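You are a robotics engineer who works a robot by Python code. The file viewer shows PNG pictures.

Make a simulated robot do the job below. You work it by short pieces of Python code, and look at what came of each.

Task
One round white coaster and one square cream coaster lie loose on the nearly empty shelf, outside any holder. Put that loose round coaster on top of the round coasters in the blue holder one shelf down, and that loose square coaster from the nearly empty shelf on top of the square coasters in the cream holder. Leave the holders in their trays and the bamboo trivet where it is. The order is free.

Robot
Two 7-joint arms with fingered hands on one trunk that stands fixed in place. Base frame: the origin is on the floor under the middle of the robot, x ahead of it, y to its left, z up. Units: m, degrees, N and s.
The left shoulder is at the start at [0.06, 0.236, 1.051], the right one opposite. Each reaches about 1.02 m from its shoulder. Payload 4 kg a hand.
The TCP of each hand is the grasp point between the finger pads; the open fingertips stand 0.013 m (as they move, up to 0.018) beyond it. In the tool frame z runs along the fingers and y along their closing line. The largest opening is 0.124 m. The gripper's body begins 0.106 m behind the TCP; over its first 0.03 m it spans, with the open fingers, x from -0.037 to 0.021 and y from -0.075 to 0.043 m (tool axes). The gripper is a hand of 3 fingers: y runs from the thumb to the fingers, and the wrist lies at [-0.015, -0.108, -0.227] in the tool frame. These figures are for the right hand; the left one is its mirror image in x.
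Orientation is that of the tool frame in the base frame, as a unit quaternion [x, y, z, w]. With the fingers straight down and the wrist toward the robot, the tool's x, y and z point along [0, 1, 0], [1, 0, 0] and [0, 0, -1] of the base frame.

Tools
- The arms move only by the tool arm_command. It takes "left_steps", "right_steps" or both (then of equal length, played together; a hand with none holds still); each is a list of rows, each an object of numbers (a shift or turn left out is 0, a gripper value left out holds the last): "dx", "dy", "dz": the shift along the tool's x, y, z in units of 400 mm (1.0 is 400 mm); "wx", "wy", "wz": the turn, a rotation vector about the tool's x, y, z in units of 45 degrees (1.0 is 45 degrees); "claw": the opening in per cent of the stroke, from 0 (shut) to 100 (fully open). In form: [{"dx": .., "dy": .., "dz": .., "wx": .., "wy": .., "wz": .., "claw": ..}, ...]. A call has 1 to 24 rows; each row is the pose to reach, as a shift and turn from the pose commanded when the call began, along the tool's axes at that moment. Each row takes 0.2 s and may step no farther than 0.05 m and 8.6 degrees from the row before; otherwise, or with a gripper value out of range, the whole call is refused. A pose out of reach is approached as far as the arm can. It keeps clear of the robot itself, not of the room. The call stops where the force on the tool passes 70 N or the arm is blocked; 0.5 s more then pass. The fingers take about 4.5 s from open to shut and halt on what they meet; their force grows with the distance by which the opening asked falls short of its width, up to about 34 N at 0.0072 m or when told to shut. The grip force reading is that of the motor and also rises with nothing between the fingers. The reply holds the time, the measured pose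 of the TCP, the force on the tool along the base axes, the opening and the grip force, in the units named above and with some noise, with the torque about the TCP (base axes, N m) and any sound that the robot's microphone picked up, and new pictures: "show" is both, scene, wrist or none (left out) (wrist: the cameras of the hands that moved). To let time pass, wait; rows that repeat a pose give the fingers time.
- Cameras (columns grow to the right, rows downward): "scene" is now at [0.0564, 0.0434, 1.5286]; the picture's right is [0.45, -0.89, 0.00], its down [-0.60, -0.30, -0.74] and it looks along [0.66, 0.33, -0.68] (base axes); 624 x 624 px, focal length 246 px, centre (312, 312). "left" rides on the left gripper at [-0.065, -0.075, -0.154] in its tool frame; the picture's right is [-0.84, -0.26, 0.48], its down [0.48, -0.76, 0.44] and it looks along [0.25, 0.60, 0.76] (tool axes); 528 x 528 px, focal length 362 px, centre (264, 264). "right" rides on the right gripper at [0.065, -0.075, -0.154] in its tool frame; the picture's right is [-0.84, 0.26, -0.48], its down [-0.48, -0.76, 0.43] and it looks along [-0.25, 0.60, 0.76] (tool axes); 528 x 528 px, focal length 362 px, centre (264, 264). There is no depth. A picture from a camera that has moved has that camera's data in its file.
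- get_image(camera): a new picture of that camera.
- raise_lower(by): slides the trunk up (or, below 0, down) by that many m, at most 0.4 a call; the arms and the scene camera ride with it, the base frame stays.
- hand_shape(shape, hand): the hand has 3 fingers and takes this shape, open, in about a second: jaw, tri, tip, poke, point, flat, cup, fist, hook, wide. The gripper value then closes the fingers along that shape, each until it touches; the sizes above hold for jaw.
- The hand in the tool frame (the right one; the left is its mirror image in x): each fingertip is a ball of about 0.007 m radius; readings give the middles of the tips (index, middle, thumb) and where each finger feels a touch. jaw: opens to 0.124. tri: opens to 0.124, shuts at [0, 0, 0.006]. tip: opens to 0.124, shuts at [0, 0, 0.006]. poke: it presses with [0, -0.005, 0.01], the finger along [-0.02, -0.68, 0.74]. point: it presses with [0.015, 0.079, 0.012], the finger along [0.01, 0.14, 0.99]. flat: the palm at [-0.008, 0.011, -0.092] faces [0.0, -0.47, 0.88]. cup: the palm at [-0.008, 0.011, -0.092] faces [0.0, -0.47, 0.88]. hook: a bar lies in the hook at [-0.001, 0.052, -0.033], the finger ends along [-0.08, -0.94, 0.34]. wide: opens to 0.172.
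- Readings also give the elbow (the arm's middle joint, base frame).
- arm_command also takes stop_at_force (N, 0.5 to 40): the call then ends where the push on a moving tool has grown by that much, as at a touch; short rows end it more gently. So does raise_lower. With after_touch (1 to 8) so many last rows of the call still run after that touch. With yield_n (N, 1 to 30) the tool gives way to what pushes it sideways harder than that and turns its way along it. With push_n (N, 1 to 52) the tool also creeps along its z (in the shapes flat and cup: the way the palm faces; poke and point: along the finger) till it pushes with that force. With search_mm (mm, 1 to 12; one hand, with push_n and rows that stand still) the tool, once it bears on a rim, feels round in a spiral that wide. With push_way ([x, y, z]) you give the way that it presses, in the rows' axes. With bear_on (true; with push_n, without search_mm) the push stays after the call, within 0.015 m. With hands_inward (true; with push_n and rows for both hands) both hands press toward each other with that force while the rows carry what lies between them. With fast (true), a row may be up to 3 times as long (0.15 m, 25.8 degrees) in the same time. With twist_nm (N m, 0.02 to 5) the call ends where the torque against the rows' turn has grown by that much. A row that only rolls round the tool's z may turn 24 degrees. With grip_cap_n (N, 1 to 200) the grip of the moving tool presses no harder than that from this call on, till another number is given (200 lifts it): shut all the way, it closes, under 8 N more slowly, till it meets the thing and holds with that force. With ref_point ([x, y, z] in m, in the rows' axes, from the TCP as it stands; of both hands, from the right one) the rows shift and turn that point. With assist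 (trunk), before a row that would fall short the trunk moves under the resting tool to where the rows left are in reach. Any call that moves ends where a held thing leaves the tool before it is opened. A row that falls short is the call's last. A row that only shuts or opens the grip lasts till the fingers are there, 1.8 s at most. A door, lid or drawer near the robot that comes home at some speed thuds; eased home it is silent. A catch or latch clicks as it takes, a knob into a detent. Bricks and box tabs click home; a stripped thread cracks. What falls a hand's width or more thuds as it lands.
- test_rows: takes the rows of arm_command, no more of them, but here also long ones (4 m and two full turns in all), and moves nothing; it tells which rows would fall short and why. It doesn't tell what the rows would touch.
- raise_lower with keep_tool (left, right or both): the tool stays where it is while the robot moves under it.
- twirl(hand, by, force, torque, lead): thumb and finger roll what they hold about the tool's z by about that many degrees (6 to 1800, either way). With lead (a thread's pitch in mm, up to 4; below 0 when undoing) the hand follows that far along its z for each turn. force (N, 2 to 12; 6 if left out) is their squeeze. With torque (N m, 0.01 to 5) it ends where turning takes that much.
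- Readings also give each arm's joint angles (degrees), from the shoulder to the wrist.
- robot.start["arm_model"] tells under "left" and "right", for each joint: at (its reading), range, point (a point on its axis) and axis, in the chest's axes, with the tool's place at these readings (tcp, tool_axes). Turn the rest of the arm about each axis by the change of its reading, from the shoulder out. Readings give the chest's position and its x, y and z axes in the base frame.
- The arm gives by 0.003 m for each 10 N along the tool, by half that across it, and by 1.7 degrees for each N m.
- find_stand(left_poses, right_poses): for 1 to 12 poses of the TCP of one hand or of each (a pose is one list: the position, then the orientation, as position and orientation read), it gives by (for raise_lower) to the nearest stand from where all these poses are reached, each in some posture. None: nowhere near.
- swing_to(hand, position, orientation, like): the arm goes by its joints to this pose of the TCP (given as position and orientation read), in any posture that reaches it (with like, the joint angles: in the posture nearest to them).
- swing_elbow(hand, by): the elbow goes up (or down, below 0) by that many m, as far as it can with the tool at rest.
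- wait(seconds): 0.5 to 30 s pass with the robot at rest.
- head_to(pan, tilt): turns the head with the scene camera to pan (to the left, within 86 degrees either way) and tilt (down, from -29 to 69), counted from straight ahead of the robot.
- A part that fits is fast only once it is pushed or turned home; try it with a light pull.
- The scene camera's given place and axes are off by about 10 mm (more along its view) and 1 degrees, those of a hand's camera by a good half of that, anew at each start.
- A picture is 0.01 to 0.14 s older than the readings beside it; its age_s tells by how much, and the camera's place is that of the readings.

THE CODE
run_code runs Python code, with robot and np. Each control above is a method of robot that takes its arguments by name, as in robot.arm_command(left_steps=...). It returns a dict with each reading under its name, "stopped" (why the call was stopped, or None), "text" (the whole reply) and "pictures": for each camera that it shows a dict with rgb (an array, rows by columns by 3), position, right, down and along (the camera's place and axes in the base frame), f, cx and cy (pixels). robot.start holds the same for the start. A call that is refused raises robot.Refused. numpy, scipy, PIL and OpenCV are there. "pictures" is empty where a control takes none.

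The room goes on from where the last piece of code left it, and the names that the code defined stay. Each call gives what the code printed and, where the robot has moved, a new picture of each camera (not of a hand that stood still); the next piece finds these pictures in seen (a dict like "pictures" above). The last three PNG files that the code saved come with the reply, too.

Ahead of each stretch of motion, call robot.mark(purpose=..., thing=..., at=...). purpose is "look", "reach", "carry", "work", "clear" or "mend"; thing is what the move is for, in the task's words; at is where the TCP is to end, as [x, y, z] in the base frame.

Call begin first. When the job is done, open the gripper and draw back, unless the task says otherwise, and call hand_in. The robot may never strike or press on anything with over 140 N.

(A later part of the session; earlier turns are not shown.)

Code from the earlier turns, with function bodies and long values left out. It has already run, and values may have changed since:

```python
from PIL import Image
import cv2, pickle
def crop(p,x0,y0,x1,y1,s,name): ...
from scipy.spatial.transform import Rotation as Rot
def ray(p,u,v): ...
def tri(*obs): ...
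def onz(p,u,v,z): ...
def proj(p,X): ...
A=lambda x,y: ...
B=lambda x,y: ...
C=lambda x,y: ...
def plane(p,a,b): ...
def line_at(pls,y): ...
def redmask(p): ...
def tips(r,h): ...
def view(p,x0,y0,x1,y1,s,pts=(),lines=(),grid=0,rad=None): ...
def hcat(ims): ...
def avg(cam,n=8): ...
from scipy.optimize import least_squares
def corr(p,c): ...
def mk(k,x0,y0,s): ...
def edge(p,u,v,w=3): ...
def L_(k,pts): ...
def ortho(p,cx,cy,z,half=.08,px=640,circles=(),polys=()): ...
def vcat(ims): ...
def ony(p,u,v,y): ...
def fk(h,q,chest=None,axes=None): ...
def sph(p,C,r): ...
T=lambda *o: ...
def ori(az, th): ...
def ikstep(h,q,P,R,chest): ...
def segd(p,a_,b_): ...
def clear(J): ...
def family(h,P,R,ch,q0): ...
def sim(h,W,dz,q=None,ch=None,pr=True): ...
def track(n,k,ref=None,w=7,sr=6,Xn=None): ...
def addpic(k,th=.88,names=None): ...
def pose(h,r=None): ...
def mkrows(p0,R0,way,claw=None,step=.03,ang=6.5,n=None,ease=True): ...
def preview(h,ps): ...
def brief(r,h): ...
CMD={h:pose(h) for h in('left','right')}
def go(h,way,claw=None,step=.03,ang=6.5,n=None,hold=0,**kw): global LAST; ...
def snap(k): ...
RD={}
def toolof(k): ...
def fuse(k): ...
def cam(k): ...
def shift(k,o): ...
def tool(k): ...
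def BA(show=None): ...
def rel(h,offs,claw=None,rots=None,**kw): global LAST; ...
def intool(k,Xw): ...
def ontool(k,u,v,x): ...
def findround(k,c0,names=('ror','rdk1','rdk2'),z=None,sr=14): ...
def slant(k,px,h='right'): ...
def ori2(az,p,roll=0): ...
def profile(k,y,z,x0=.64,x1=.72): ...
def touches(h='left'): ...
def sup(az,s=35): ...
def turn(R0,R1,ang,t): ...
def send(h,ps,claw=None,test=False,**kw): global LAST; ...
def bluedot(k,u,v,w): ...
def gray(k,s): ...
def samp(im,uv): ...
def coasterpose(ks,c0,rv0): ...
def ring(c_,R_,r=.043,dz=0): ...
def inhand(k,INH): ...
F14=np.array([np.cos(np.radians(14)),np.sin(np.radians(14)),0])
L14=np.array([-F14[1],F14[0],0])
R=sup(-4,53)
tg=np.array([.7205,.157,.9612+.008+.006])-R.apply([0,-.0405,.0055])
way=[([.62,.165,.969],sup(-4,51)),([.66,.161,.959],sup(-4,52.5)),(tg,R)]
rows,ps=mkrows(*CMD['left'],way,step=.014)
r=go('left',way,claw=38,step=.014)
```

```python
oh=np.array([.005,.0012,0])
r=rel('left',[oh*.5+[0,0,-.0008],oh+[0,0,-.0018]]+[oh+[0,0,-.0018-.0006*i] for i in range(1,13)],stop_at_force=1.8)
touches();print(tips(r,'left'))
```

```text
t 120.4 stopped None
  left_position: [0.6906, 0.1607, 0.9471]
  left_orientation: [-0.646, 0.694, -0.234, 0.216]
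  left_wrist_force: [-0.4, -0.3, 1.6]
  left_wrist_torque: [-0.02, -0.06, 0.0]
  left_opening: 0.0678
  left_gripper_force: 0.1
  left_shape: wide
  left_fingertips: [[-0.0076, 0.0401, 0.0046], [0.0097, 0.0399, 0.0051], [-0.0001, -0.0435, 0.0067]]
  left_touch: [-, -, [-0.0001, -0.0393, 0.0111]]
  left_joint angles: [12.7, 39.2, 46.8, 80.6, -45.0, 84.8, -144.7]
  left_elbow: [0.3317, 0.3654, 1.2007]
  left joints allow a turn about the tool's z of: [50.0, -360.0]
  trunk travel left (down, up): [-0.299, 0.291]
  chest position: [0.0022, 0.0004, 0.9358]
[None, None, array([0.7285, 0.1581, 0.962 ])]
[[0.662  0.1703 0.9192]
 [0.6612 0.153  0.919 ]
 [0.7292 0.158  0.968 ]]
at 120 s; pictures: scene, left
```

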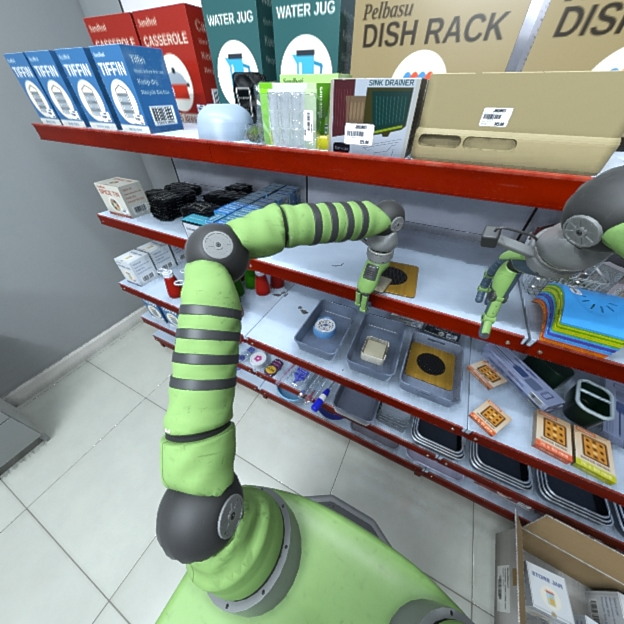

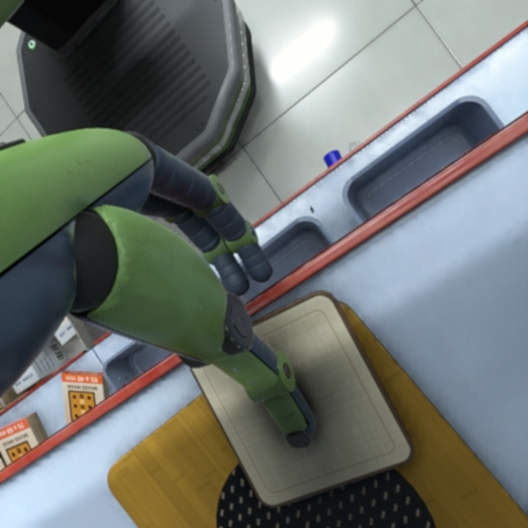

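```python
for k in ('l48','r48','s48'):
    snap(k)
    if k[0]!='s':fuse(k)
def sq(cx,cy,yaw,z=0.9612,a=.043,b=.040):
    R_=Rot.from_euler('z',yaw,degrees=True)
    return np.array([cx,cy,z])+R_.apply([[a,b,0],[a,-b,0],[-a,-b,0],[-a,b,0],[a,b,0]])
hcat([Image.fromarray(cam(k)['rgb']) for k in ('l48','r48','s48')]).save('a.png')
hcat([ortho(cam(k),.72,.157,.9612,half=.08,px=600,polys=[sq(.7213,.157,-6.5)]) for k in ('l48','r48','s48')]).save('b.png')
```

```text
at 120 s; pictures: a.png, b.png
```

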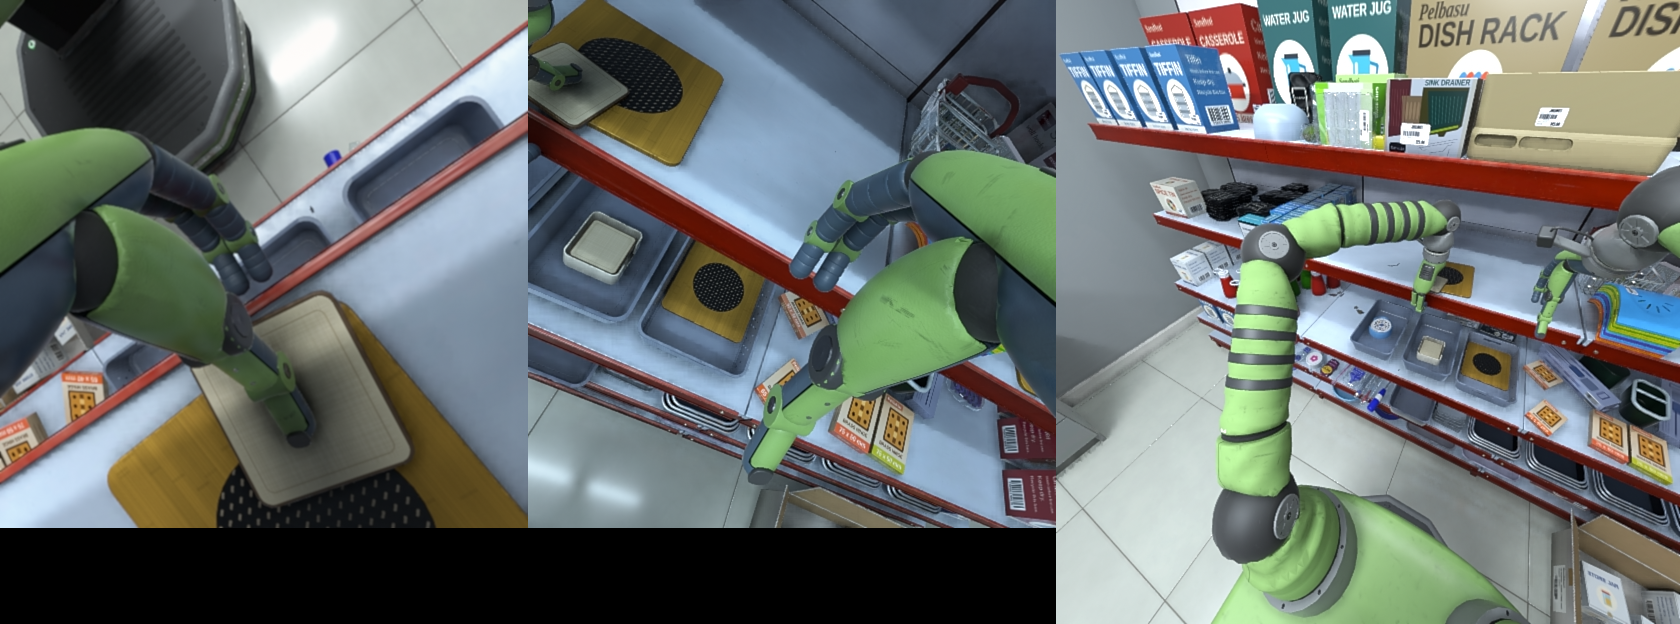

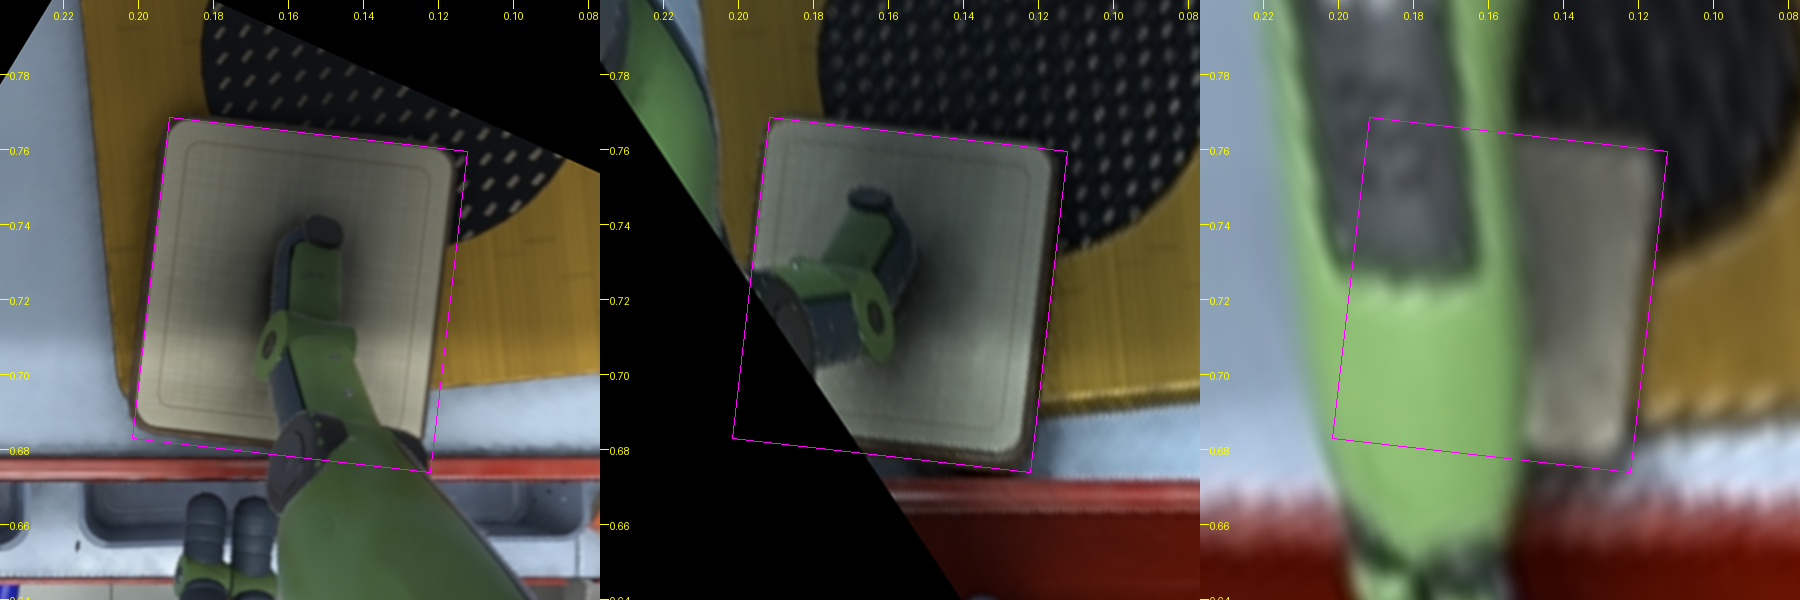

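```python
print(CMD['left'][0],tool('l48')[0])
p0=CMD['left'][0]
robot.mark(purpose='work',thing='loose square cream coaster',at=list(map(float,p0+[-.021,0,0])))
offs=[np.array([-.021*t,0,0]) for t in np.linspace(0,1,8)[1:]]
r=rel('left',offs)
snap('l49');fuse('l49');snap('r49');fuse('r49')
print(tips(r,'left').round(4));touches()
hcat([ortho(cam(k),.72,.157,.9612,half=.08,px=600,polys=[sq(.702,.158,-6.5)]) for k in ('l49','r49')]).save('b.png')
```

```text
[0.6899 0.1607 0.9462] [0.6902 0.1608 0.9471]
t 122.3 stopped None
  left_position: [0.6701, 0.1593, 0.9474]
  left_orientation: [-0.646, 0.694, -0.234, 0.216]
  left_wrist_force: [-0.6, -0.1, 4.2]
  left_wrist_torque: [0.03, -0.13, 0.01]
  left_opening: 0.0659
  left_gripper_force: 0.0
  left_shape: wide
  left_fingertips: [[-0.0076, 0.0401, 0.0046], [0.0097, 0.0399, 0.0051], [-0.0005, -0.0416, 0.0055]]
  left_touch: [-, -, [0.0007, -0.0376, 0.011]]
  left_joint angles: [14.1, 36.3, 47.6, 85.5, -43.7, 82.8, -143.2]
  left_elbow: [0.3141, 0.3713, 1.2125]
  left joints allow a turn about the tool's z of: [50.0, -360.0]
  trunk travel left (down, up): [-0.299, 0.291]
  chest position: [0.002, 0.0004, 0.9359]
[[0.6415 0.1689 0.9195]
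 [0.6407 0.1516 0.9193]
 [0.7065 0.1572 0.9681]]
[None, None, array([0.7066, 0.156 , 0.9613])]
at 122 s; pictures: scene, left, b.png
```

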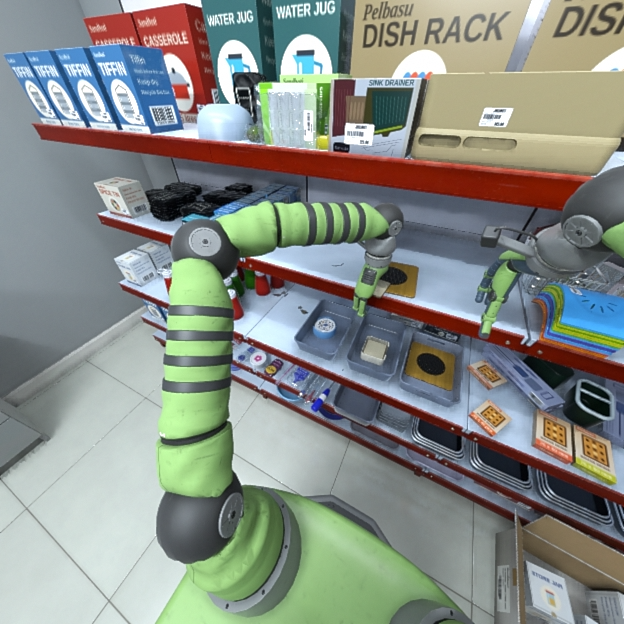

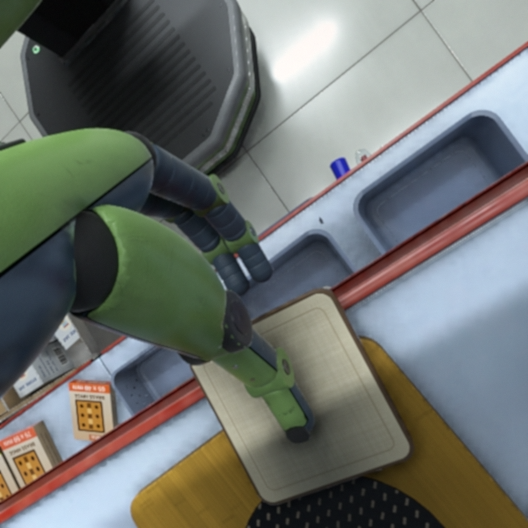

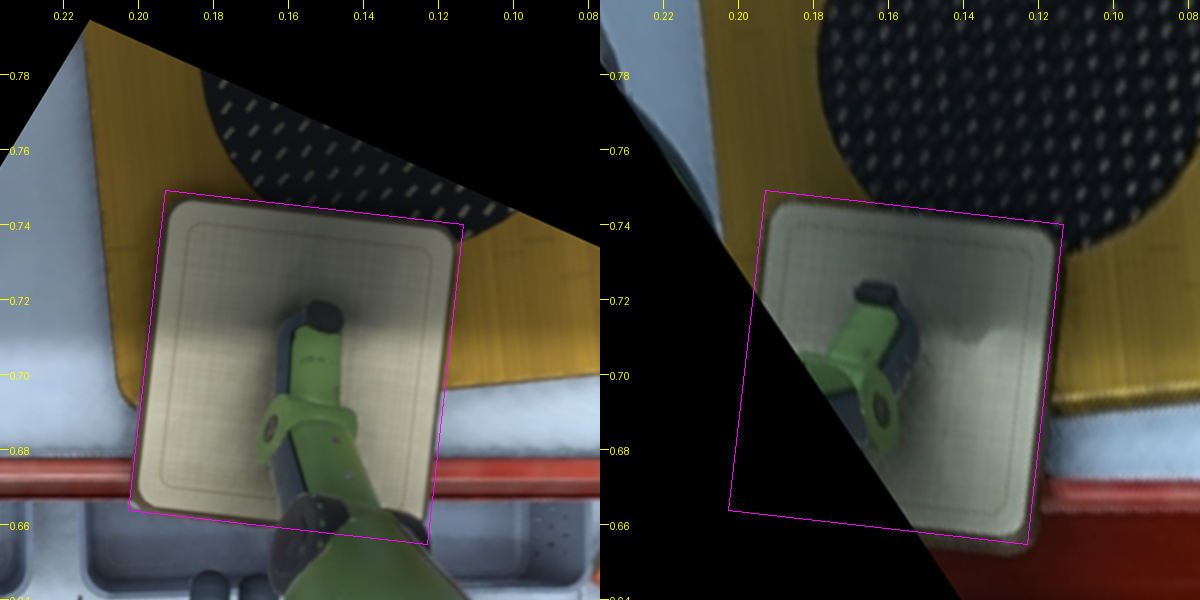

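```python
for k in sorted([k for k in RD if k[0]=='l' and k[1:].isdigit() and int(k[1:])>=22],key=lambda k:int(k[1:])):
    r=RD[k];P,R_=pose('left',r);z=R_.apply([0,0,1])
    print(k,r['time'],P.round(4),'s %.1f'%np.degrees(-np.arcsin(z[2])),r['left_opening'],r['left_gripper_force'],r['left_fingertips'],r.get('left_touch'))
```

```text
l22 51.8 [0.7383 0.1643 0.9903] s 82.0 0.1701 0.0 [[-0.0083, 0.0925, -0.0124], [0.0083, 0.0902, -0.0112], [0.0, -0.0917, -0.014]] None
l23 54.1 [0.7459 0.1685 0.9489] s 85.2 0.1716 0.1 [[-0.0083, 0.0925, -0.0124], [0.0093, 0.0924, -0.013], [-0.0001, -0.0924, -0.0153]] None
l24 56.6 [0.7088 0.1684 0.9428] s 85.2 0.1716 0.0 [[-0.0083, 0.0925, -0.0124], [0.0081, 0.0941, -0.0133], [-0.0001, -0.0924, -0.0153]] [None, [0.0111, 0.0911, -0.0087], None]
l25 58.8 [0.6758 0.1686 0.9464] s 85.2 0.1716 0.2 [[-0.0083, 0.0925, -0.0124], [0.009, 0.0923, -0.0128], [-0.0001, -0.0924, -0.0153]] None
l26 61.0 [0.7101 0.1626 0.9654] s 81.2 0.1091 0.0 [[-0.0082, 0.0609, 0.0058], [0.0087, 0.0607, 0.0051], [0.0005, -0.0619, 0.0039]] None
l27 62.6 [0.7141 0.1618 0.9669] s 81.2 0.086 3.8 [[-0.0089, 0.0464, 0.0053], [0.0096, 0.0468, 0.0046], [0.0005, -0.0552, 0.0052]] [[-0.0078, 0.0408, 0.0067], [0.0085, 0.0426, 0.0065], [-0.0005, -0.0425, -0.0052]]
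l28 64.2 [0.7136 0.161  0.9764] s 80.6 0.0803 3.6 [[-0.0082, 0.0402, 0.0053], [0.009, 0.0423, 0.0039], [-0.0001, -0.0499, 0.0045]] None
l29 64.2 [0.7136 0.161  0.9764] s 80.6 0.0803 3.6 [[-0.0082, 0.0402, 0.0053], [0.009, 0.0423, 0.0039], [-0.0001, -0.0499, 0.0045]] None
l30 69.1 [0.6969 0.1648 0.9694] s 80.6 0.1131 0.0 [[-0.0079, 0.0636, 0.0047], [0.0084, 0.0645, 0.0046], [0.0002, -0.0643, 0.0044]] None
l31 71.0 [0.6829 0.1655 0.9632] s 80.5 0.1132 0.0 [[-0.0079, 0.0636, 0.0047], [0.0084, 0.0645, 0.0046], [0.0002, -0.0643, 0.0044]] None
l32 78.7 [0.6142 0.1626 0.966 ] s 35.2 0.0408 0.1 [[-0.0081, 0.0267, 0.0048], [0.0088, 0.0286, 0.0046], [0.0005, -0.0295, 0.0076]] None
l33 80.6 [0.6668 0.1629 0.9694] s 35.3 0.0264 0.1 [[-0.0083, 0.0203, 0.0047], [0.0085, 0.0201, 0.005], [0.0001, -0.0209, 0.0074]] None
l34 82.8 [0.6701 0.1627 0.9709] s 35.1 0.006 10.3 [[-0.0079, 0.0112, 0.0039], [0.0084, 0.0117, 0.0044], [0.0006, -0.0087, 0.0068]] [[-0.0079, 0.0072, 0.0023], [0.0087, 0.0071, 0.0023], [-0.0006, -0.0053, 0.0105]]
l35 84.0 [0.6694 0.1625 0.985 ] s 31.3 0.0047 10.1 [[-0.0083, 0.0095, 0.0039], [0.0103, 0.0103, 0.0038], [-0.0006, -0.0082, 0.0068]] [[-0.0082, 0.0048, 0.0021], [0.0092, 0.0042, 0.0027], [-0.0013, -0.0001, 0.0015]]
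l36 86.5 [0.5673 0.314  0.988 ] s 28.3 0.0034 9.9 [[-0.0069, 0.0101, 0.004], [0.0082, 0.0099, 0.0049], [0.0006, -0.0074, 0.0075]] [[-0.0077, 0.0063, 0.003], [0.0088, 0.0052, 0.0028], [-0.0007, 0.0007, 0.0011]]
l37 87.7 [0.6691 0.3139 0.9875] s 28.1 0.0034 10.1 [[-0.0069, 0.0101, 0.004], [0.0082, 0.0099, 0.0049], [0.0006, -0.0074, 0.0075]] [[-0.0074, 0.0065, 0.0026], [0.0098, 0.0047, 0.0035], [-0.0012, 0.0008, 0.0015]]
l38 92.7 [0.6689 0.3139 0.9876] s 28.0 0.0034 9.7 [[-0.0069, 0.0101, 0.004], [0.0082, 0.0099, 0.0049], [0.0006, -0.0074, 0.0075]] [[-0.0076, 0.0058, 0.003], [0.0084, 0.0056, 0.0031], [-0.0009, 0.0014, 0.0006]]
l39 94.6 [0.5702 0.3145 0.9869] s 28.0 0.003 9.8 [[-0.0069, 0.0101, 0.004], [0.0082, 0.0099, 0.0049], [0.0006, -0.0074, 0.0075]] [[-0.008, 0.006, 0.0035], [0.009, 0.0051, 0.0043], [0.0005, 0.0007, 0.0012]]
l40 98.3 [0.5685 0.3153 0.7131] s 28.0 0.0047 10.2 [[-0.0081, 0.0097, 0.0054], [0.0082, 0.0099, 0.0049], [-0.0001, -0.0069, 0.0078]] [[-0.0082, 0.0045, 0.0045], [0.0092, 0.0049, 0.0039], [-0.0009, 0.0012, 0.0024]]
l41 101.6 [0.7474 0.3355 0.6778] s 31.0 0.0042 9.6 [[-0.0081, 0.0097, 0.0054], [0.0085, 0.0097, 0.0061], [-0.0008, -0.0067, 0.0076]] [[-0.0083, 0.0048, 0.0038], [0.0091, 0.0047, 0.0036], [-0.0013, 0.0013, 0.002]]
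l42 105.7 [0.7482 0.3339 0.6601] s 33.0 0.0045 10.7 [[-0.0081, 0.0097, 0.0054], [0.0081, 0.0083, 0.0049], [-0.0008, -0.0067, 0.0076]] [[-0.0092, 0.0047, 0.004], [0.0079, 0.0075, 0.0023], [-0.0018, 0.0001, 0.0021]]
l43 107.0 [0.7522 0.3354 0.6647] s 33.1 0.0187 0.0 [[-0.007, 0.0158, 0.0045], [0.0099, 0.0151, 0.0043], [0.0, -0.0161, 0.0079]] [None, [0.0066, 0.03, 0.0034], None]
l44 108.4 [0.7113 0.3249 0.6972] s 30.2 0.0192 0.0 [[-0.007, 0.0158, 0.0045], [0.0099, 0.0151, 0.0043], [0.0, -0.0161, 0.0079]] None
l45 110.9 [0.5852 0.1705 0.7209] s 50.2 0.0192 0.1 [[-0.007, 0.0158, 0.0045], [0.0099, 0.0151, 0.0043], [0.0, -0.0161, 0.0079]] None
l46 114.5 [0.5847 0.1691 0.98  ] s 50.1 0.0192 0.0 [[-0.007, 0.0158, 0.0045], [0.0099, 0.0151, 0.0043], [0.0, -0.0161, 0.0079]] None
l47 117.0 [0.6846 0.1583 0.9552] s 53.0 0.0636 0.1 [[-0.0076, 0.0401, 0.0046], [0.0097, 0.0399, 0.0051], [0.0002, -0.0383, 0.006]] None
l48 120.4 [0.6906 0.1607 0.9471] s 52.9 0.0678 0.1 [[-0.0076, 0.0401, 0.0046], [0.0097, 0.0399, 0.0051], [-0.0001, -0.0435, 0.0067]] [None, None, [-0.0001, -0.0393, 0.0111]]
l49 122.3 [0.6701 0.1593 0.9474] s 52.9 0.0659 0.0 [[-0.0076, 0.0401, 0.0046], [0.0097, 0.0399, 0.0051], [-0.0005, -0.0416, 0.0055]] [None, None, [0.0007, -0.0376, 0.011]]
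at 122 s; pictures: none, as the robot has not moved
```

```python
print([ (j['range']) for j in robot.start['arm_model']['left']['joints']] if 'joints' in robot.start['arm_model']['left'] else robot.start['arm_model']['left'].keys())
p0,R0=CMD['left']
way=[(p0+[-.003,0,0],R0),(p0+[-.004,0,.012],R0),(np.array([.640,.163,.966]),sup(-6.5,30)),(np.array([.640,.164,.963]),sup(-6.5,20)),(np.array([.662,.1615,.963]),sup(-6.5,20))]
rows,ps=mkrows(p0,R0,way,n=18);preview('left',ps);send('left',ps,test=True)
hcat([view(cam(k),130,200,430,500,1.6) for k in ('l33','l34','l35','l36')]).save('a.png')
```

```text
dict_keys(['at', 'range', 'point', 'axis', 'slides', 'tcp', 'tool_axes'])
[0.664 0.161 0.96 ] [  14.   35.   48.   85.  -43.   84. -143.] wr [0.611 0.149 1.205] cam [0.635 0.228 1.128] kn [0.576 0.167 0.943] 0.061
[0.655 0.161 0.964] [  17.   31.   49.   92.  -44.   77. -142.] wr [0.58  0.153 1.203] cam [0.612 0.23  1.128] kn [0.569 0.168 0.939] 0.083
[0.643 0.162 0.966] [  22.   24.   51.  104.  -48.   62. -139.] wr [0.526 0.16  1.188] cam [0.572 0.235 1.118] kn [0.564 0.171 0.926] 0.136
[0.64  0.163 0.965] [  24.   19.   50.  114.  -55.   49. -133.] wr [0.486 0.166 1.164] cam [0.545 0.24  1.102] kn [0.569 0.171 0.912] 0.183
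[0.64  0.164 0.963] [  24.   16.   48.  119.  -64.   40. -124.] wr [0.463 0.169 1.142] cam [0.529 0.242 1.086] kn [0.575 0.171 0.902] 0.214
[0.662 0.162 0.963] [  22.   19.   47.  116.  -66.   42. -124.] wr [0.485 0.166 1.142] cam [0.551 0.24  1.086] kn [0.597 0.169 0.902] 0.195
every row is in reach
left fingertips at the last pose, as now bent (base frame): [[0.654, 0.17, 0.925], [0.652, 0.153, 0.925], [0.682, 0.159, 1.0]]
at 122 s; pictures: scene, a.png
```

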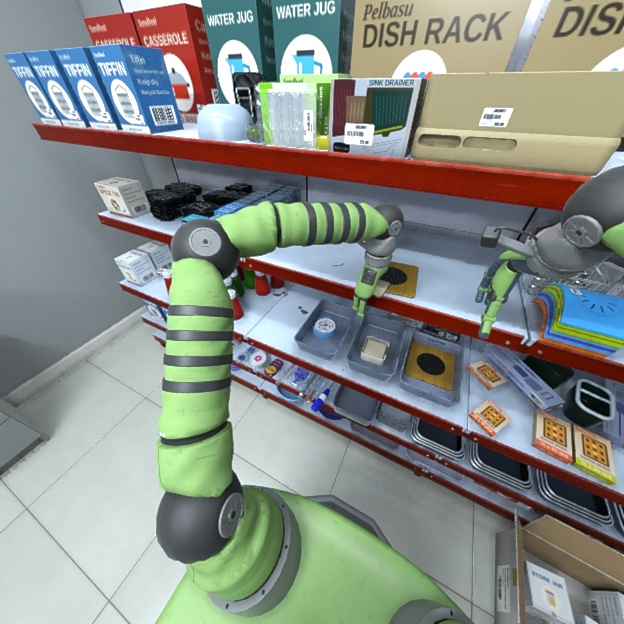

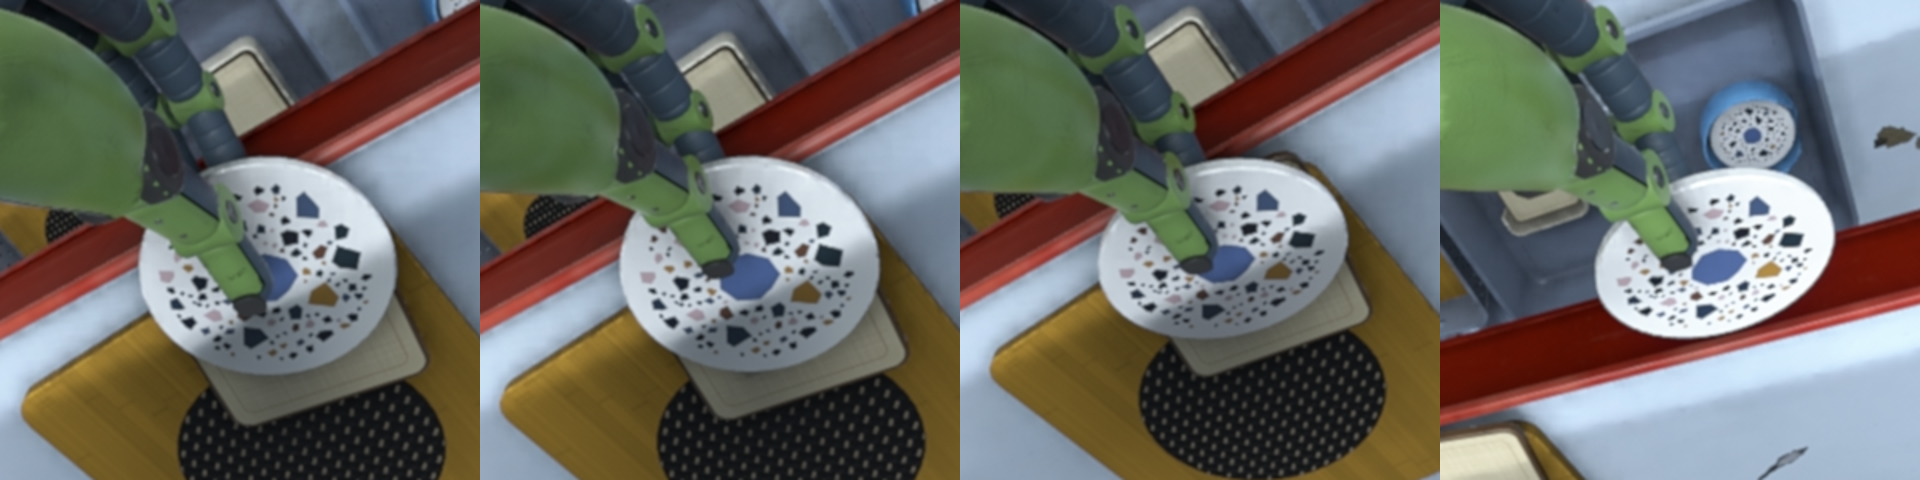

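```python
p0,R0=CMD['left']
ps=[(p0+[-.0015,0,0],R0),(p0+[-.0028,0,0],R0),(p0+[-.0028,0,.004],R0),(p0+[-.003,0,.010],R0)]
_,p2=mkrows(ps[-1][0],R0,[(np.array([.660,.161,.964]),sup(-5,43)),(np.array([.649,.1627,.963]),sup(-6.5,20))],n=10)
ps+=p2
cl=[38]*7+list(np.linspace(34,12,7))
for (p,R_),c in zip(ps,cl):
    y=.0072+c*.00086
    print(p.round(4),round(c),'thumb',(p+R_.apply([0,-y,.0075])).round(4),'fing',(p+R_.apply([0,y,.0045])).round(4))
robot.mark(purpose='reach',thing='loose square cream coaster',at=[.662,.161,.963])
r=send('left',ps,claw=cl);brief(r,'left')
snap('l50');fuse('l50');snap('r50');fuse('r50')
print(tips(r,'left').round(4));touches()
hcat([ortho(cam(k),.70,.157,.9612,half=.08,px=700,polys=[sq(.698,.157,-6.5)]) for k in ('l50','r50')]).save('b.png')
```

```text
[0.6674 0.1607 0.9462] 38 thumb [0.7037 0.1582 0.9642] fing [0.6384 0.1627 0.9186]
[0.6661 0.1607 0.9462] 38 thumb [0.7024 0.1582 0.9642] fing [0.6371 0.1627 0.9186]
[0.6661 0.1607 0.9502] 38 thumb [0.7024 0.1582 0.9682] fing [0.6371 0.1627 0.9226]
[0.6659 0.1607 0.9562] 38 thumb [0.7022 0.1582 0.9742] fing [0.6369 0.1627 0.9286]
[0.6646 0.1607 0.9585] 38 thumb [0.7002 0.1581 0.9778] fing [0.6366 0.1628 0.9298]
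[0.6629 0.1608 0.9614] 38 thumb [0.6974 0.1581 0.9825] fing [0.6363 0.1629 0.9314]
[0.6608 0.1609 0.9637] 38 thumb [0.694  0.1581 0.9869] fing [0.6362 0.163  0.9321]
[0.6587 0.1611 0.964 ] 34 thumb [0.688  0.1585 0.9868] fing [0.6385 0.1629 0.9334]
[0.6566 0.1613 0.964 ] 30 thumb [0.6823 0.1589 0.9863] fing [0.6405 0.1629 0.9345]
[0.6546 0.1616 0.9639] 27 thumb [0.6769 0.1593 0.9853] fing [0.6423 0.1628 0.9361]
[0.6527 0.1619 0.9638] 23 thumb [0.6721 0.1599 0.9839] fing [0.6438 0.1628 0.9379]
[0.6511 0.1622 0.9635] 19 thumb [0.6679 0.1604 0.9819] fing [0.6451 0.1629 0.94  ]
[0.6499 0.1625 0.9633] 16 thumb [0.6645 0.1608 0.9796] fing [0.6463 0.1629 0.9424]
[0.649  0.1627 0.963 ] 12 thumb [0.662  0.1612 0.9769] fing [0.6472 0.1629 0.945 ]
t 125.7 stopped None
  left_position: [0.6491, 0.1636, 0.9638]
  left_orientation: [-0.546, 0.611, -0.427, 0.382]
  left_wrist_force: [-0.7, 0.4, 0.3]
  left_wrist_torque: [0.02, 0.02, -0.03]
  left_opening: 0.0217
  left_gripper_force: 0.1
  left_shape: wide
  left_fingertips: [[-0.0078, 0.0178, 0.004], [0.0094, 0.0203, 0.0038], [0.0001, -0.0142, 0.0083]]
  left_joint angles: [23.6, 17.3, 48.3, 117.7, -64.9, 41.0, -124.1]
  left_elbow: [0.204, 0.3929, 1.2743]
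  left joints allow a turn about the tool's z of: [150.0, -250.0]
  trunk travel left (down, up): [-0.299, 0.291]
  chest position: [0.0019, 0.0005, 0.9361]
[[0.6476 0.1716 0.9457]
 [0.6447 0.1546 0.9434]
 [0.6617 0.1621 0.9743]]
[]
at 126 s; pictures: scene, left, b.png
```

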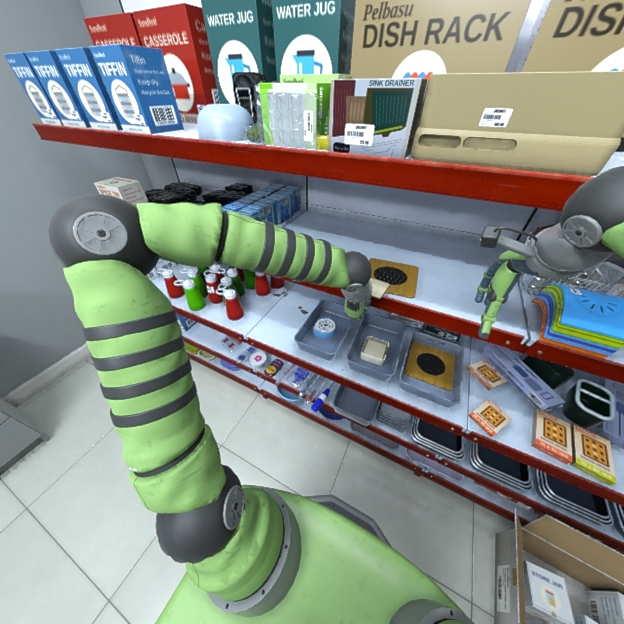

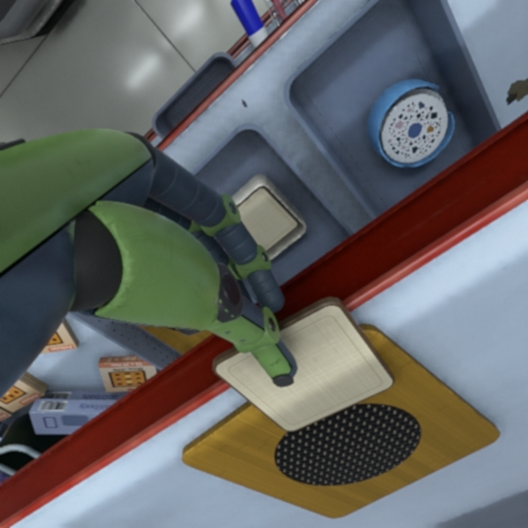

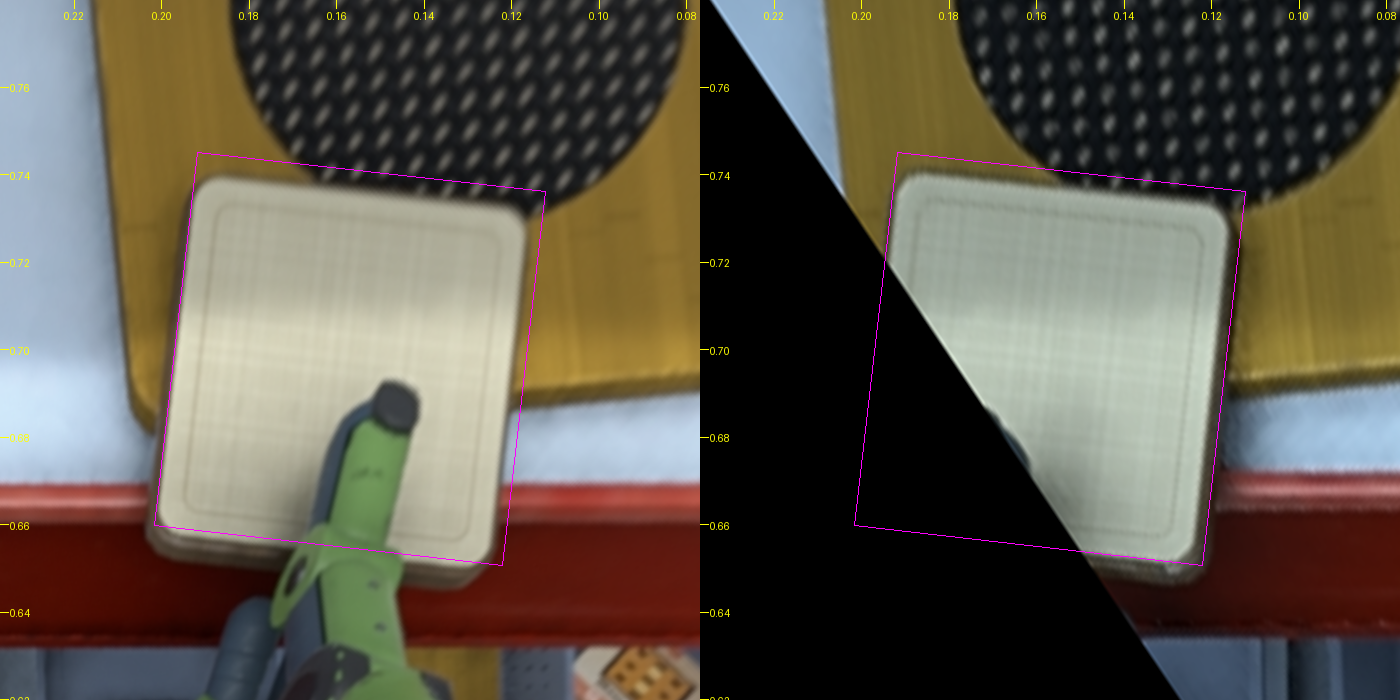

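```python
f=np.array([np.cos(np.radians(-6.5)),np.sin(np.radians(-6.5)),0])
offs=[f*.004,f*.009,f*.013+[0,0,.0005],f*.014+[0,0,.001],f*.014+[0,0,.001],f*.014+[0,0,.001]]
r=rel('left',offs,claw=[12,12,12,12,0,0],grip_cap_n=10)
snap('l51');fuse('l51');snap('r51');fuse('r51')
print(tips(r,'left').round(4));touches()
hcat([ortho(cam(k),.70,.157,.9612,half=.08,px=700,polys=[sq(.6955,.158,-6.5)]) for k in ('l51','r51')]).save('b.png')
```

```text
t 128.2 stopped None
  left_position: [0.6636, 0.1616, 0.9649]
  left_orientation: [-0.546, 0.611, -0.427, 0.382]
  left_wrist_force: [0.2, -0.1, 1.0]
  left_mean force: [-0.17, 0.26, 0.34]
  left_wrist_torque: [-0.01, -0.04, 0.02]
  left_opening: 0.0041
  left_gripper_force: 10.1
  left_shape: wide
  left_fingertips: [[-0.0082, 0.0111, 0.0051], [0.0093, 0.0112, 0.0055], [0.0008, -0.0059, 0.0068]]
  left_touch: [[-0.0074, 0.0056, 0.0023], [0.0083, 0.0056, 0.0028], [-0.0013, -0.0005, 0.005]]
  left_joint angles: [22.6, 19.3, 47.7, 115.3, -65.5, 42.2, -124.6]
  left_elbow: [0.2139, 0.392, 1.271]
  left joints allow a turn about the tool's z of: [150.0, -250.0]
  trunk travel left (down, up): [-0.299, 0.291]
  chest position: [0.0019, 0.0005, 0.9361]
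[[0.6655 0.1696 0.9527]
 [0.6639 0.1522 0.9525]
 [0.6719 0.1599 0.9681]]
[array([0.6647, 0.1689, 0.9589]), array([0.6634, 0.1533, 0.9587]), array([0.6686, 0.1623, 0.9637])]
at 128 s; pictures: scene, left, b.png
```

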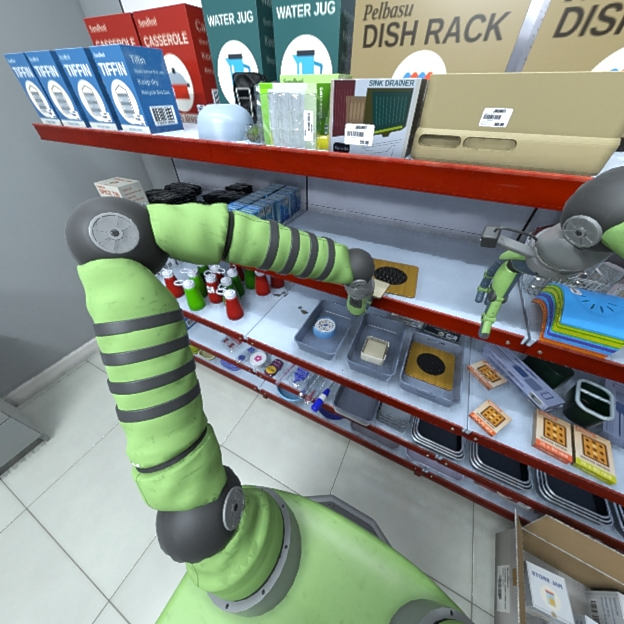

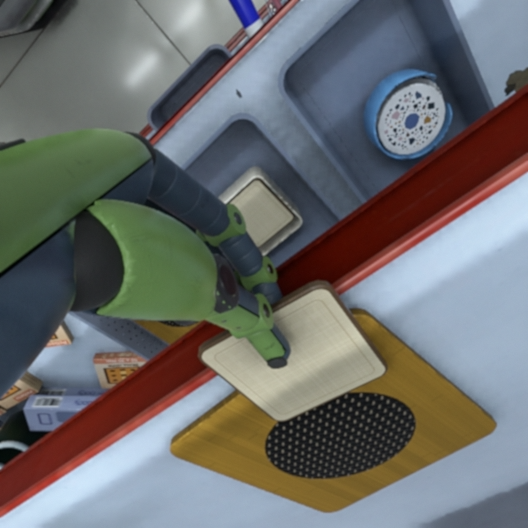

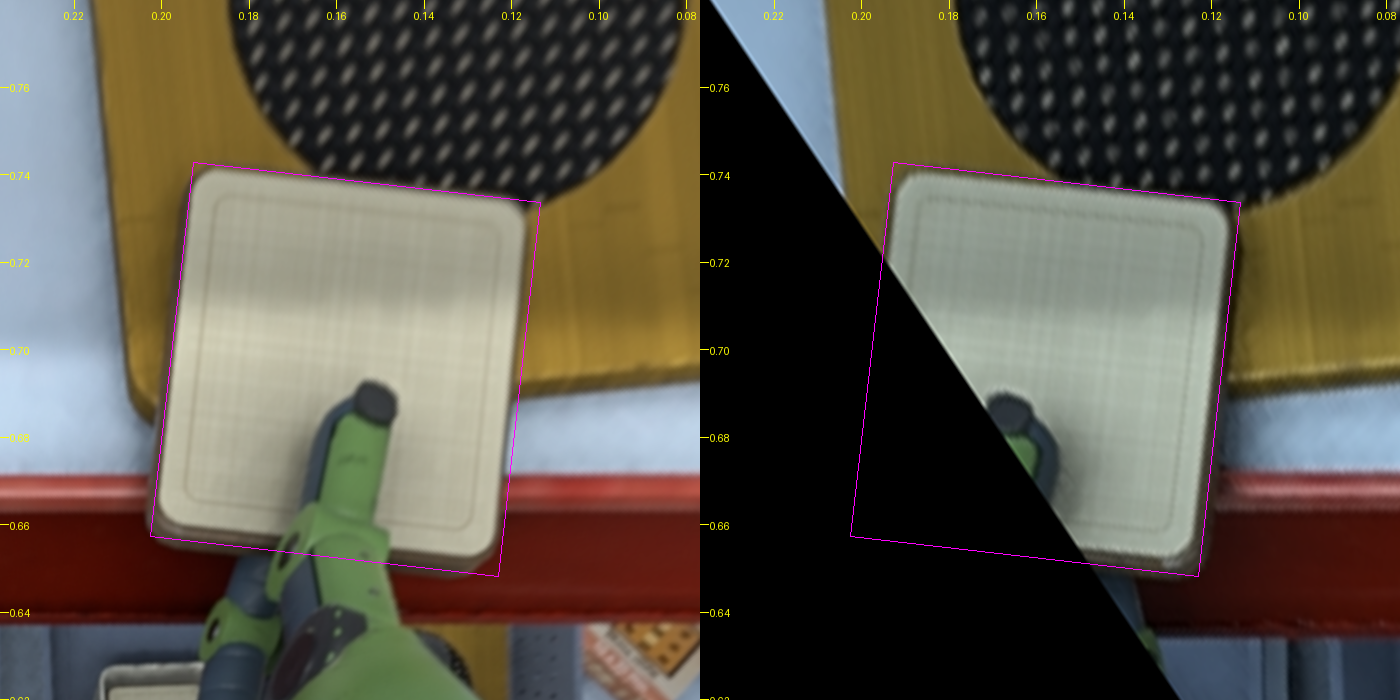

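```python
robot.mark(purpose='carry',thing='loose square cream coaster',at=[.725,.110,.655])
p0,R0=CMD['left']
r=go('left',[(p0+[0,0,.012],sup(-6,19.5)),(np.array([.660,.150,.990]),sup(1,19))],claw=0,n=6)
snap('l52');fuse('l52');snap('r52');fuse('r52')
print(tips(r,'left').round(4));touches()
def sqedges(k,c,R_,a,b,w=.004):
    p=cam(k);im=p['rgb'].astype(np.float32);g=cv2.GaussianBlur(im.mean(2),(0,0),.6);out=[]
    gm=cv2.dilate(((im[...,1]>1.2*im[...,0])&(im[...,1]>1.25*im[...,2])).astype(np.uint8),np.ones((31,31),np.uint8))
    t=np.linspace(-w,w,33)
    for ax,sg in((0,1),(0,-1),(1,1),(1,-1)):
        for s in np.linspace(-.03,.03,21):
            q=np.zeros((33,3));q[:,ax]=sg*((a,b)[ax]+t);q[:,1-ax]=s
            uv=proj(p,c+R_.apply(q))
            if uv.min()<2 or uv.max()>im.shape[0]-3 or gm[int(uv[16,1]),int(uv[16,0])]:continue
            v=cv2.remap(g,(uv[:,0]-.5).astype(np.float32)[None],(uv[:,1]-.5).astype(np.float32)[None],cv2.INTER_CUBIC)[0]
            d=np.convolve(np.gradient(v),[1,2,3,2,1],'same');i=np.argmin(d[2:-2])+2
            if d[i]<-8:out.append((ax,sg,uv[i]))
    return out
def sqfit(ks,c,rv,ab,free=False,flat=False):
    x=np.r_[c,rv,ab];idx=[0,1,5] if flat else [0,1,2,3,4,5]
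    if free:idx=idx+[6,7]
    for w in(.006,.004,.002):
        E={k:sqedges(k,x[:3],Rot.from_rotvec(x[3:6]),x[6],x[7],w) for k in ks};C={k:cam(k) for k in ks}
        def f_(y):
            z=x.copy();z[idx]=y;R_=Rot.from_rotvec(z[3:6]).as_matrix();res=[]
            for k in ks:
                for ax,sg,uv in E[k]:
                    o,d=ray(C[k],*uv);o=R_.T@(o-z[:3]);d=R_.T@d;q=o-d*o[2]/d[2];res.append(sg*q[ax]-z[6+ax])
            return np.array(res)*1000
        o=least_squares(f_,x[idx],loss='cauchy',f_scale=.3,x_scale=np.array([.001]*3+[.03]*3+[.001]*2)[idx]);x[idx]=o.x
    print(ks,'n',len(o.fun),'mad',np.median(abs(o.fun)).round(2),'c',x[:3].round(4),'rpy',np.degrees(x[3:6]).round(1),'ab',x[6:].round(4))
    return x[:3],Rot.from_rotvec(x[3:6]),x[6:]
rv=np.radians([0,0,-6.5])
A=[sqfit([k],[cx,.158,.9612],rv,[.041,.038],True,True)[2] for k,cx in(('l48',.723),('r48',.723),('l49',.7015),('l50',.696),('r50',.696))]
AB=np.mean(A,0)
def inh(k,ks,c,rv):
    c,R_,_=sqfit(ks,c,rv,AB);P,Rt=tool(k)
    print('  tool',intool(k,c).round(4),'plane s',np.degrees(np.arcsin(-(Rt.inv()*R_).apply([1,0,0])[1])).round(1),'tips',R_.inv().apply(P+Rt.apply(RD[k]['left_fingertips'])-c).round(4).tolist())
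    return intool(k,c),Rt.inv()*R_
I1=inh('l51',['l51'],[.696,.158,.962],rv)
def inh2(k,I,ks=None):
    P,Rt=tool(k);return inh(k,ks or [k],P+Rt.apply(I[0]),(Rt*I[1]).as_rotvec())
I2=inh2('l52',I1);I2b=inh2('l52',I2,['l52','r52'])
hcat([view(cam(k),150,220,430,480,2.2) for k in ('l51','l52')]+[Image.fromarray(cam('r52')['rgb'])]).save('a.png')
```

```text
t 130.0 stopped None
  left_position: [0.6596, 0.1525, 0.9897]
  left_orientation: [0.581, -0.571, 0.406, -0.414]
  left_wrist_force: [-0.9, 0.0, -0.2]
  left_wrist_torque: [-0.03, 0.03, 0.01]
  left_opening: 0.0043
  left_gripper_force: 10.6
  left_shape: wide
  left_fingertips: [[-0.0082, 0.0111, 0.0051], [0.0093, 0.0112, 0.0055], [0.0008, -0.0059, 0.0068]]
  left_touch: [[-0.0087, 0.0062, 0.003], [0.0088, 0.0065, 0.0032], [-0.0015, 0.0011, 0.0016]]
  left_joint angles: [16.6, 19.3, 46.6, 113.1, -67.1, 49.0, -114.6]
  left_elbow: [0.2175, 0.3786, 1.2752]
  left joints allow a turn about the tool's z of: [180.0, -220.0]
  trunk travel left (down, up): [-0.299, 0.291]
  chest position: [0.0019, 0.0004, 0.9361]
[[0.6606 0.1607 0.9776]
 [0.6613 0.1432 0.9773]
 [0.668  0.1518 0.993 ]]
[array([0.6602, 0.1612, 0.9829]), array([0.6607, 0.1437, 0.9825]), array([0.6607, 0.154 , 0.9881])]
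['l48'] n 74 mad 0.04 c [0.7234 0.1586 0.9612] rpy [ 0.   0.  -6.7] ab [0.0411 0.0381]
['r48'] n 21 mad 0.11 c [ 0.7316 -0.1549  0.9612] rpy [ 0.   0.  -6.6] ab [ 0.0413 -0.2722]
['l49'] n 74 mad 0.04 c [0.7019 0.1581 0.9612] rpy [ 0.   0.  -6.7] ab [0.0411 0.0381]
['l50'] n 69 mad 0.13 c [0.6951 0.1589 0.9612] rpy [ 0.   0.  -6.5] ab [0.0413 0.0381]
['r50'] n 49 mad 0.17 c [0.6959 0.158  0.9612] rpy [ 0.   0.  -6.2] ab [0.0413 0.038 ]
['l51'] n 27 mad 0.1 c [0.6179 0.1635 1.0219] rpy [  -7.6 -116.8   -3.5] ab [ 0.0412 -0.024 ]
  tool [ 0.0034 -0.0382 -0.0618] plane s 42.8 tips [[-0.0824, 0.013, -0.0093], [-0.0831, -0.0045, -0.0095], [-0.0722, 0.0038, -0.023]]
['l52'] n 10 mad 0.0 c [0.578  0.1868 1.131 ] rpy [ 57.5 -50.9   7.4] ab [ 0.0412 -0.024 ]
  tool [-0.0361 -0.1067 -0.1226] plane s 60.9 tips [[-0.0457, -0.1577, -0.0632], [-0.0404, -0.168, -0.0501], [-0.0275, -0.1557, -0.0571]]
['l52', 'r52'] n 18 mad 1.84 c [0.578  0.1868 1.131 ] rpy [ 57.5 -50.9   7.4] ab [ 0.0412 -0.024 ]
  tool [-0.0361 -0.1067 -0.1226] plane s 60.9 tips [[-0.0457, -0.1577, -0.0632], [-0.0404, -0.168, -0.0501], [-0.0275, -0.1557, -0.0571]]
at 130 s; pictures: scene, left, a.png
```

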